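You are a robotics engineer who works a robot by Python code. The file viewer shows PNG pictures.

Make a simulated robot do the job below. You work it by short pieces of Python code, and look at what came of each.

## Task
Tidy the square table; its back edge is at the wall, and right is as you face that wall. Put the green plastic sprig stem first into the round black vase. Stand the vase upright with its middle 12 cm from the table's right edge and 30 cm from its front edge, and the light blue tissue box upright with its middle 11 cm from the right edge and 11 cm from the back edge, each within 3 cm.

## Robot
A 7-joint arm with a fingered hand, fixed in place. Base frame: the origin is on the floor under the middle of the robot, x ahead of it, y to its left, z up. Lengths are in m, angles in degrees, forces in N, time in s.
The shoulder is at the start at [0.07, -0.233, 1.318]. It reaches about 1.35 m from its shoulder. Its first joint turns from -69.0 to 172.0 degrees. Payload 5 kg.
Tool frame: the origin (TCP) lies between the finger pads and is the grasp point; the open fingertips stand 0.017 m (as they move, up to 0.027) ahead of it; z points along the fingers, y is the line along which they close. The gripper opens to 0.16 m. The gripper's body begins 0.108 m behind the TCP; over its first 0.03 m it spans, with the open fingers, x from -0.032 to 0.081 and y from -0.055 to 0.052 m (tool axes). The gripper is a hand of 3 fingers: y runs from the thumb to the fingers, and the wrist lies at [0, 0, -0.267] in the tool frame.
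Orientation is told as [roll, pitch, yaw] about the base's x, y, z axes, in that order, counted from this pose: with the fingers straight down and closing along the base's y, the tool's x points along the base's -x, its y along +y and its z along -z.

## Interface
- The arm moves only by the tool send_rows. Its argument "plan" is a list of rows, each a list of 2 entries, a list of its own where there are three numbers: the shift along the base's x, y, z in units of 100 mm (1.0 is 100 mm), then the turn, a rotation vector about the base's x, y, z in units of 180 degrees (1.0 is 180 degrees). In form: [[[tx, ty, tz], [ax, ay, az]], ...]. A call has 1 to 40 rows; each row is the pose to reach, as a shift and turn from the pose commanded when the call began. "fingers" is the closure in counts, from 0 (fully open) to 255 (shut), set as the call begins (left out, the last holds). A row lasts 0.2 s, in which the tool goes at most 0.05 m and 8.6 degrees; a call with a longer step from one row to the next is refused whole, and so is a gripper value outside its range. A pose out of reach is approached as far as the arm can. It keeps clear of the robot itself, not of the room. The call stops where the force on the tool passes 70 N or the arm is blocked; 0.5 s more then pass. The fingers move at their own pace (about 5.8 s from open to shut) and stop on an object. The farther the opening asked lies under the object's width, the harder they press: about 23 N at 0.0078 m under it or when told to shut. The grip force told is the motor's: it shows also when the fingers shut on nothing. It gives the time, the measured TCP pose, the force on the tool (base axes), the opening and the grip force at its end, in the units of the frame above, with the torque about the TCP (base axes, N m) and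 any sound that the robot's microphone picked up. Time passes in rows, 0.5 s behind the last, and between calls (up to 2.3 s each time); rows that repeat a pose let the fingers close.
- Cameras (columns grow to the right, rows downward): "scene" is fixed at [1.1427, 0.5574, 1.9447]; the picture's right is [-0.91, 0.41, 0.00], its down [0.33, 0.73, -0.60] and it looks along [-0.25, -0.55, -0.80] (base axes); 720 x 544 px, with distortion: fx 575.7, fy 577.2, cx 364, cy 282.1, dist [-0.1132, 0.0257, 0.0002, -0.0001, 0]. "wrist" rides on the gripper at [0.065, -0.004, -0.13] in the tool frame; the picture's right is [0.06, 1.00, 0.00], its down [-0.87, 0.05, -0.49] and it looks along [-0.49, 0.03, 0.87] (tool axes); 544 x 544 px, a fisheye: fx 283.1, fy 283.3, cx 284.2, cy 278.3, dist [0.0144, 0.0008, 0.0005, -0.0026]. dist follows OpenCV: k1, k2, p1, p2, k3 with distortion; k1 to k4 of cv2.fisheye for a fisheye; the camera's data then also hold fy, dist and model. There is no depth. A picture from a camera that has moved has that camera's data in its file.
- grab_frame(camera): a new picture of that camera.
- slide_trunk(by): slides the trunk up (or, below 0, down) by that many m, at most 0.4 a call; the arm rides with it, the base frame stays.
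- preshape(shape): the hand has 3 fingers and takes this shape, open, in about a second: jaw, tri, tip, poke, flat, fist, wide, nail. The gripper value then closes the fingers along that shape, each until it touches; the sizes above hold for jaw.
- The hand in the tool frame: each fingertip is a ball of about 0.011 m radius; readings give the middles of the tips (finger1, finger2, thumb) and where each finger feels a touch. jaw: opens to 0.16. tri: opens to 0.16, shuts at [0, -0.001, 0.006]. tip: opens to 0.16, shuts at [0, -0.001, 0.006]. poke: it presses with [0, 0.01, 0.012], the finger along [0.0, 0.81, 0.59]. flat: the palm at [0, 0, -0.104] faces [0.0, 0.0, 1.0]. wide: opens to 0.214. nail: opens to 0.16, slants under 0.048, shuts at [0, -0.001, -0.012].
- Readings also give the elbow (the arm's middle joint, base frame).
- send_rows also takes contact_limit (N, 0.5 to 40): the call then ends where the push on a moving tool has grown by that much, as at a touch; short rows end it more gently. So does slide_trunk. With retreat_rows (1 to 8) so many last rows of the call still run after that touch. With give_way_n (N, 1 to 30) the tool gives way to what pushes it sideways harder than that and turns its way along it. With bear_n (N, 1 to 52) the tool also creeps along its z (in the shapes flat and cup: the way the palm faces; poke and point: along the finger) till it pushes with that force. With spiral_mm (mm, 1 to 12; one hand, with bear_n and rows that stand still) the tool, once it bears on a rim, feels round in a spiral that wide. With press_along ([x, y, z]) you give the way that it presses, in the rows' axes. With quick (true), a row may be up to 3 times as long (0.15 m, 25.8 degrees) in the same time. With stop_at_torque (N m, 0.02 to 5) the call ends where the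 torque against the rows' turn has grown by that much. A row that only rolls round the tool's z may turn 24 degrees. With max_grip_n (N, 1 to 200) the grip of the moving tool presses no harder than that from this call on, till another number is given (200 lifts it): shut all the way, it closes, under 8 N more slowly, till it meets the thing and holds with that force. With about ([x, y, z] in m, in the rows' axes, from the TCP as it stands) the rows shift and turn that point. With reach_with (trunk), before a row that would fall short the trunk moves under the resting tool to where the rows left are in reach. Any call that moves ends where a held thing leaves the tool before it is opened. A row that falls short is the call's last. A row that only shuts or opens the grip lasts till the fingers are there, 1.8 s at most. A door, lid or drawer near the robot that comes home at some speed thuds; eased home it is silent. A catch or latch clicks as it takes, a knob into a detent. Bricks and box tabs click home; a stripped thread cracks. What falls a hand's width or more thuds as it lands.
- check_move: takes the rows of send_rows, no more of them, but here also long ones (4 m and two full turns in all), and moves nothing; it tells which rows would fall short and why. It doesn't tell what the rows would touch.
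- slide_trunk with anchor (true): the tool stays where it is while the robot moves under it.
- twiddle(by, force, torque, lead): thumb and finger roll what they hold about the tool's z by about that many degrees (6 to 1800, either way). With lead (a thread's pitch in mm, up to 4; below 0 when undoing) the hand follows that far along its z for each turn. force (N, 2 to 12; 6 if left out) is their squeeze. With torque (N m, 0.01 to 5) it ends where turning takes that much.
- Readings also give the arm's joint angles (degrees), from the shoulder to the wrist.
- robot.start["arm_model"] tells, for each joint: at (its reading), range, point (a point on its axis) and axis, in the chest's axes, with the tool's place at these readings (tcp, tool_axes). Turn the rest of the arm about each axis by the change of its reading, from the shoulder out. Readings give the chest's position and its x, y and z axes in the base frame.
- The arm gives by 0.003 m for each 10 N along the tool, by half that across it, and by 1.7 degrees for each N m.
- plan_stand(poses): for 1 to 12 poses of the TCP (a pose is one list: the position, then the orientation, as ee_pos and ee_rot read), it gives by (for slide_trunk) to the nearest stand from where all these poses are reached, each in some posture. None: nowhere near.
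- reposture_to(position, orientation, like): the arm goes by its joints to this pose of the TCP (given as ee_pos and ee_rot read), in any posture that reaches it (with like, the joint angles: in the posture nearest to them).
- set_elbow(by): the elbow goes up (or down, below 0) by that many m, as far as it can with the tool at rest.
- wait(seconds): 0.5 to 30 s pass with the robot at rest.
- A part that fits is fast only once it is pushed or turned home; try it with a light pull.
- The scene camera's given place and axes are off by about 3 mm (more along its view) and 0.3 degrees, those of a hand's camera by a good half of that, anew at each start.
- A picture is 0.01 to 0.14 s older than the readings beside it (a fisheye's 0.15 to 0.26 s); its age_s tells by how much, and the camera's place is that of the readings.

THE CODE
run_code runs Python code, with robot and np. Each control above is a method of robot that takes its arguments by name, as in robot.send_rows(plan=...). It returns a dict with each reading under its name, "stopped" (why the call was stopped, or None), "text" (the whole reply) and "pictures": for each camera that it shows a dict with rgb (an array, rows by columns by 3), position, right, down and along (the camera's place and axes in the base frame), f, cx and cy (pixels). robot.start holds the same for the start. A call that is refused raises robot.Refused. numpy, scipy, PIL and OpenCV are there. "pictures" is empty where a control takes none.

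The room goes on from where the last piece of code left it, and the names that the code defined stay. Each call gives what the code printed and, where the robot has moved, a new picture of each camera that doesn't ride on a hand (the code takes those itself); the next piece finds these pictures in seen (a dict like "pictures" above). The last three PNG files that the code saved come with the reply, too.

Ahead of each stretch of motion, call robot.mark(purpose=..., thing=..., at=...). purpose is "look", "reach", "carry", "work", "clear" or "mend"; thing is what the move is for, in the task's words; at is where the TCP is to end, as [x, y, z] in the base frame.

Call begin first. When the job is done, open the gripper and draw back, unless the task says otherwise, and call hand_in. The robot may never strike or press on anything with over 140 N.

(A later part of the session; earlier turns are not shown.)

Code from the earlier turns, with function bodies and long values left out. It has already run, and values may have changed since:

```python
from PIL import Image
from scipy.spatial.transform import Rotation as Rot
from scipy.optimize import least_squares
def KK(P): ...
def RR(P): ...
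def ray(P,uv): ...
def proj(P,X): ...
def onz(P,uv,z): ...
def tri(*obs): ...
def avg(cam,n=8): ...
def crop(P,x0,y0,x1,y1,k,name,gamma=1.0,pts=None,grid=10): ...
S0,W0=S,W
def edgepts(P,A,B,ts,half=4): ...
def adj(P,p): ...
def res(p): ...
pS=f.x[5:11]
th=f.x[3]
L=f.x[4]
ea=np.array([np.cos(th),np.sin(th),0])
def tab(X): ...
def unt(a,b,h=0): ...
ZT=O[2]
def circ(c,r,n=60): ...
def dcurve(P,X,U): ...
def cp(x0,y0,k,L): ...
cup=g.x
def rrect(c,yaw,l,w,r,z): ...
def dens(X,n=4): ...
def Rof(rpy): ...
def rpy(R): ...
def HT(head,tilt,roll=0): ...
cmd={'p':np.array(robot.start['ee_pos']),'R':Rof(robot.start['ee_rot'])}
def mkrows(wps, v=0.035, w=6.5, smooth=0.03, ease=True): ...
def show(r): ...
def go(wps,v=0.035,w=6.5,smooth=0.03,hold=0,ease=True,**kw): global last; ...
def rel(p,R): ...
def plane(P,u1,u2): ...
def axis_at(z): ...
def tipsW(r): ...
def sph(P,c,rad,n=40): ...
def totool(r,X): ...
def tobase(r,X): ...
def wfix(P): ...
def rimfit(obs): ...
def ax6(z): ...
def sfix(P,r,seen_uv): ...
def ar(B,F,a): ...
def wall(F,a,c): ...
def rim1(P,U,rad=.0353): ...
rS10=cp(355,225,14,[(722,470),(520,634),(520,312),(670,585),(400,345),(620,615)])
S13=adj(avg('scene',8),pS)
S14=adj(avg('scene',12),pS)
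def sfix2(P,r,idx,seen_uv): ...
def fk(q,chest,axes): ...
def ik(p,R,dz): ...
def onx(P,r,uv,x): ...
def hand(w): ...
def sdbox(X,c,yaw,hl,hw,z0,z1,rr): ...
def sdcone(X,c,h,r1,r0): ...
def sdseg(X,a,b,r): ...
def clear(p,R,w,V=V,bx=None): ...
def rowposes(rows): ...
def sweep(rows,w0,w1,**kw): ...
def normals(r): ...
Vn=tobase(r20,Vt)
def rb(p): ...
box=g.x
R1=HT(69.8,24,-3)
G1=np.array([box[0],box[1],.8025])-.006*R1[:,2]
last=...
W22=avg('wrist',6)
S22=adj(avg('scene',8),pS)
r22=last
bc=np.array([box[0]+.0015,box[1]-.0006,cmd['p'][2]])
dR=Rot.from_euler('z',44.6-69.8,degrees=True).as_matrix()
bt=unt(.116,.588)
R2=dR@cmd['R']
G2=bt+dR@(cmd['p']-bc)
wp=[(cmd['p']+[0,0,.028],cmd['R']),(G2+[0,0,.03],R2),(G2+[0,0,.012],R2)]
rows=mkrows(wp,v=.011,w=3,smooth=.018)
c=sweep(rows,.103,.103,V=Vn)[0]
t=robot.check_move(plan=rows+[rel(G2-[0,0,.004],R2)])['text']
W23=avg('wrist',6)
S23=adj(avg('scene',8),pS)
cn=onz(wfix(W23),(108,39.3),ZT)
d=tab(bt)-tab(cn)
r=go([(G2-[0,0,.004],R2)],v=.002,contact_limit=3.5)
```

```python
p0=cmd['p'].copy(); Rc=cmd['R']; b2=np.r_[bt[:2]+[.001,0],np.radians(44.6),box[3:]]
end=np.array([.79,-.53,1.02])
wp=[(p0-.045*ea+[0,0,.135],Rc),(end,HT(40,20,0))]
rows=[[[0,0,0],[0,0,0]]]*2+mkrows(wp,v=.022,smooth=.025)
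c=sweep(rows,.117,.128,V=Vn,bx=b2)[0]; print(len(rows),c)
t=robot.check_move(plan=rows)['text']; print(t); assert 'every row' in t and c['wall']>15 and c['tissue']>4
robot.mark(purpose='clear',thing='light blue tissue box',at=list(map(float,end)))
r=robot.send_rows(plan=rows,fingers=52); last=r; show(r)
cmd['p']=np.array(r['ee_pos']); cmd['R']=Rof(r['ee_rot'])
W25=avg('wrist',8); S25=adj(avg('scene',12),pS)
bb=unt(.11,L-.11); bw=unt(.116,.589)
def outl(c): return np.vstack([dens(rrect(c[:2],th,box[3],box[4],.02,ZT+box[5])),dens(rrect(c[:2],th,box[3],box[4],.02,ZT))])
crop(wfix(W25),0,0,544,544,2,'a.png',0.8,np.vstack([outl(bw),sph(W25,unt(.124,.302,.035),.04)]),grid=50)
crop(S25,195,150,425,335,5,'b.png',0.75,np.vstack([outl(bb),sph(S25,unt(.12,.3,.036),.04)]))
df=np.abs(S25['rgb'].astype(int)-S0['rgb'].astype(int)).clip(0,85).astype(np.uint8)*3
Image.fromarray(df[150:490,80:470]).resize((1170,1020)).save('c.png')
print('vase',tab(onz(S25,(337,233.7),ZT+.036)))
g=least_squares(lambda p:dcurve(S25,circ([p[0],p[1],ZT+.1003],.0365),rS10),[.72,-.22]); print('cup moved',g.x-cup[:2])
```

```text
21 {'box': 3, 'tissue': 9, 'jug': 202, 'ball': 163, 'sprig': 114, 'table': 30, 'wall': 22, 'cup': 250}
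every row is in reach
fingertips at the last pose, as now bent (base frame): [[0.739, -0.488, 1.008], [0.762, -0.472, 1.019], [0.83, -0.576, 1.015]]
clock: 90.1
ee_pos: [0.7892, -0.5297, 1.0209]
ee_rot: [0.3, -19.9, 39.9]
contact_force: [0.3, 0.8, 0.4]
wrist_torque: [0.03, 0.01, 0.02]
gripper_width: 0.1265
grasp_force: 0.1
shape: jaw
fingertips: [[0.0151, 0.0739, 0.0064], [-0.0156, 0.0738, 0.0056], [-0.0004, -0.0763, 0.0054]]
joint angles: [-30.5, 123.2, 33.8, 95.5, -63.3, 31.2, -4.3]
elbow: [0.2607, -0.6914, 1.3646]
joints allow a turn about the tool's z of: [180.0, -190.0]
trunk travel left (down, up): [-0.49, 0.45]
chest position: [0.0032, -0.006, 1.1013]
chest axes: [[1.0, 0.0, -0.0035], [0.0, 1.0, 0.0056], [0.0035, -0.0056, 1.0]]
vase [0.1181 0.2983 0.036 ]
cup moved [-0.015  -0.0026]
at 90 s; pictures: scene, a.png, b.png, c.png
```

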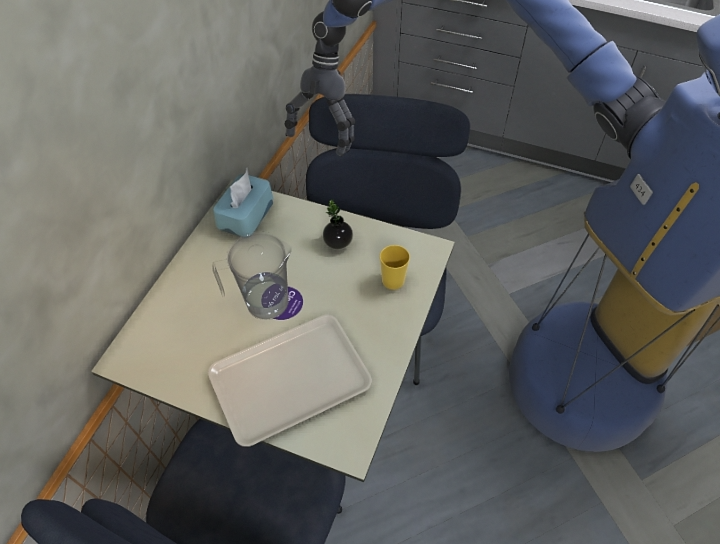

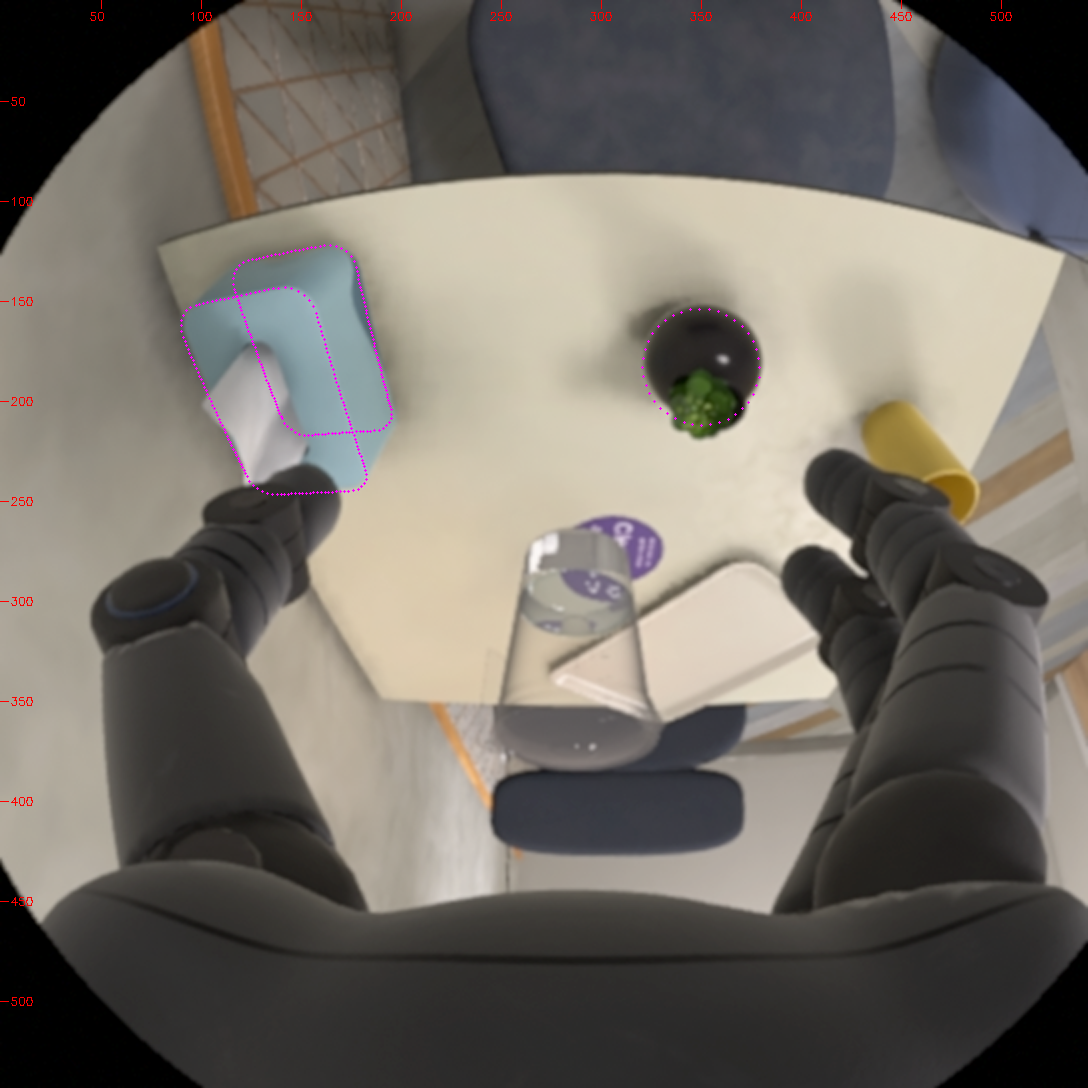

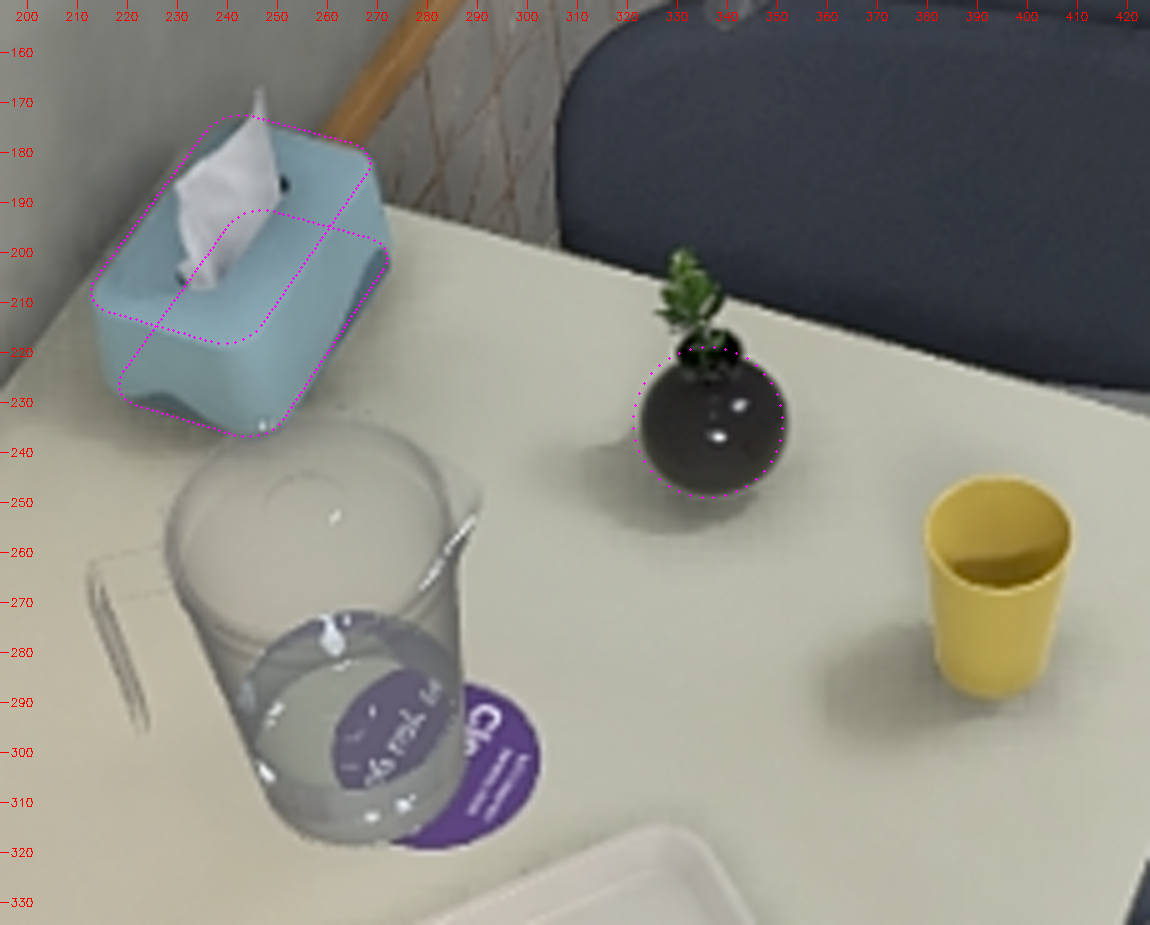

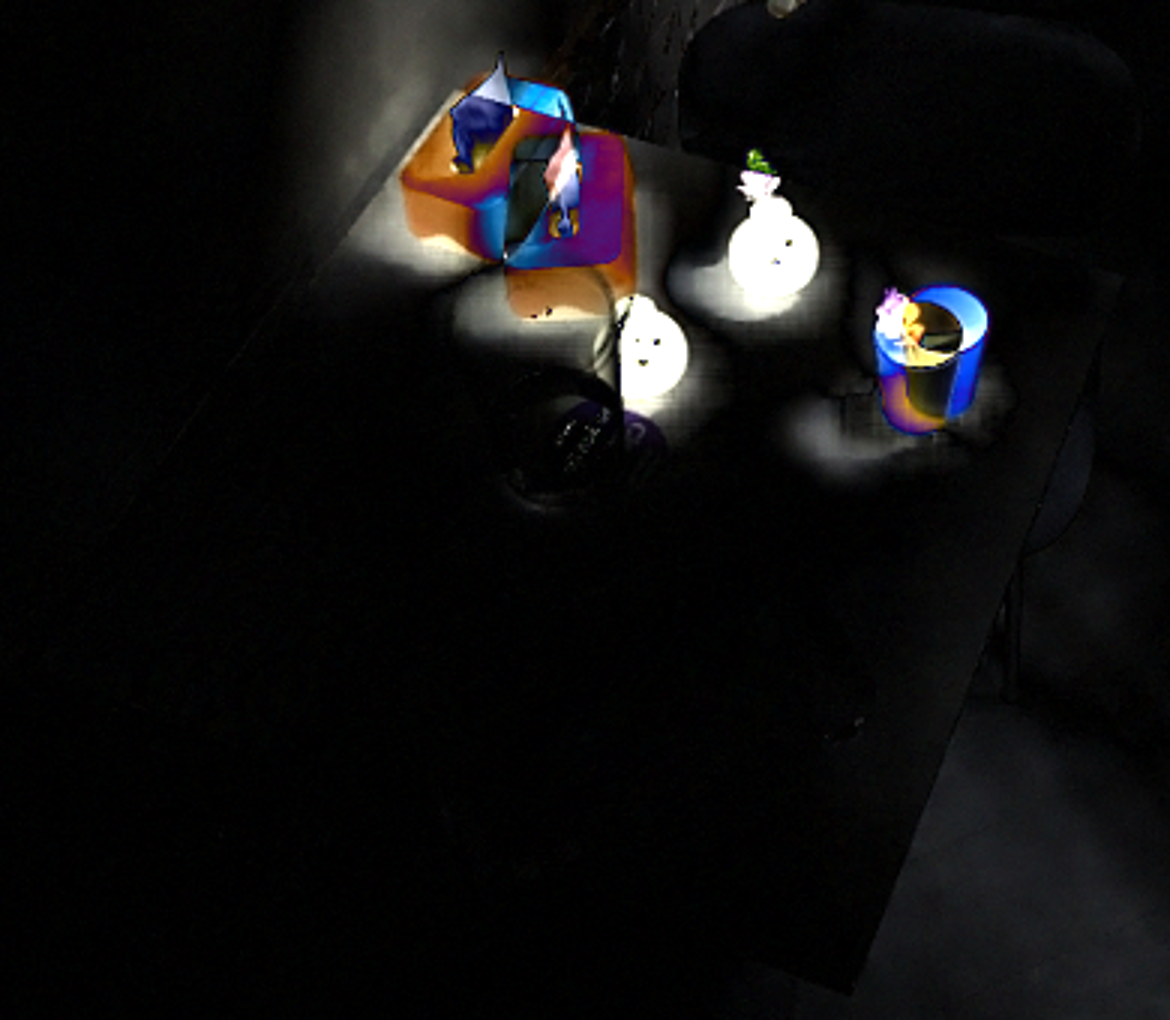

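```python
rN=cp(195,150,5,[(925,533),(1072,537),(998,477),(998,590),(947,495),(1050,495),(947,574),(1050,574)])
g=least_squares(lambda p:dcurve(S25,circ([p[0],p[1],ZT+.1003],.0365),rN),[.72,-.22]); d=g.x-cup[:2]; print('cup moved',d,np.linalg.norm(d),g.cost)
im=np.hstack([P['rgb'][235:305,360:420] for P in (S0,S13,S14,S25)])
Image.fromarray(im).resize((1200,350),Image.BICUBIC).save('a.png')
```

```text
cup moved [-0.0243 -0.0056] 0.024982956941714603 0.3329629169094234
at 90 s; pictures: a.png
```

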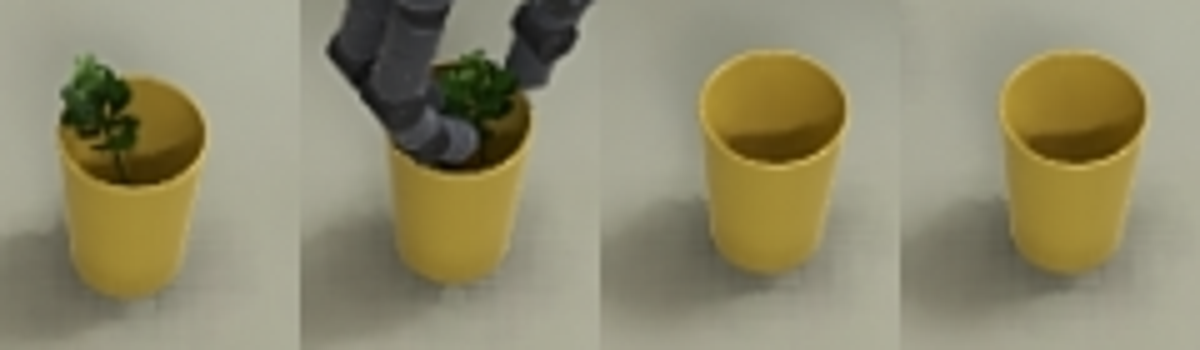

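Request:
hand_in()

```text
Handed in.
```

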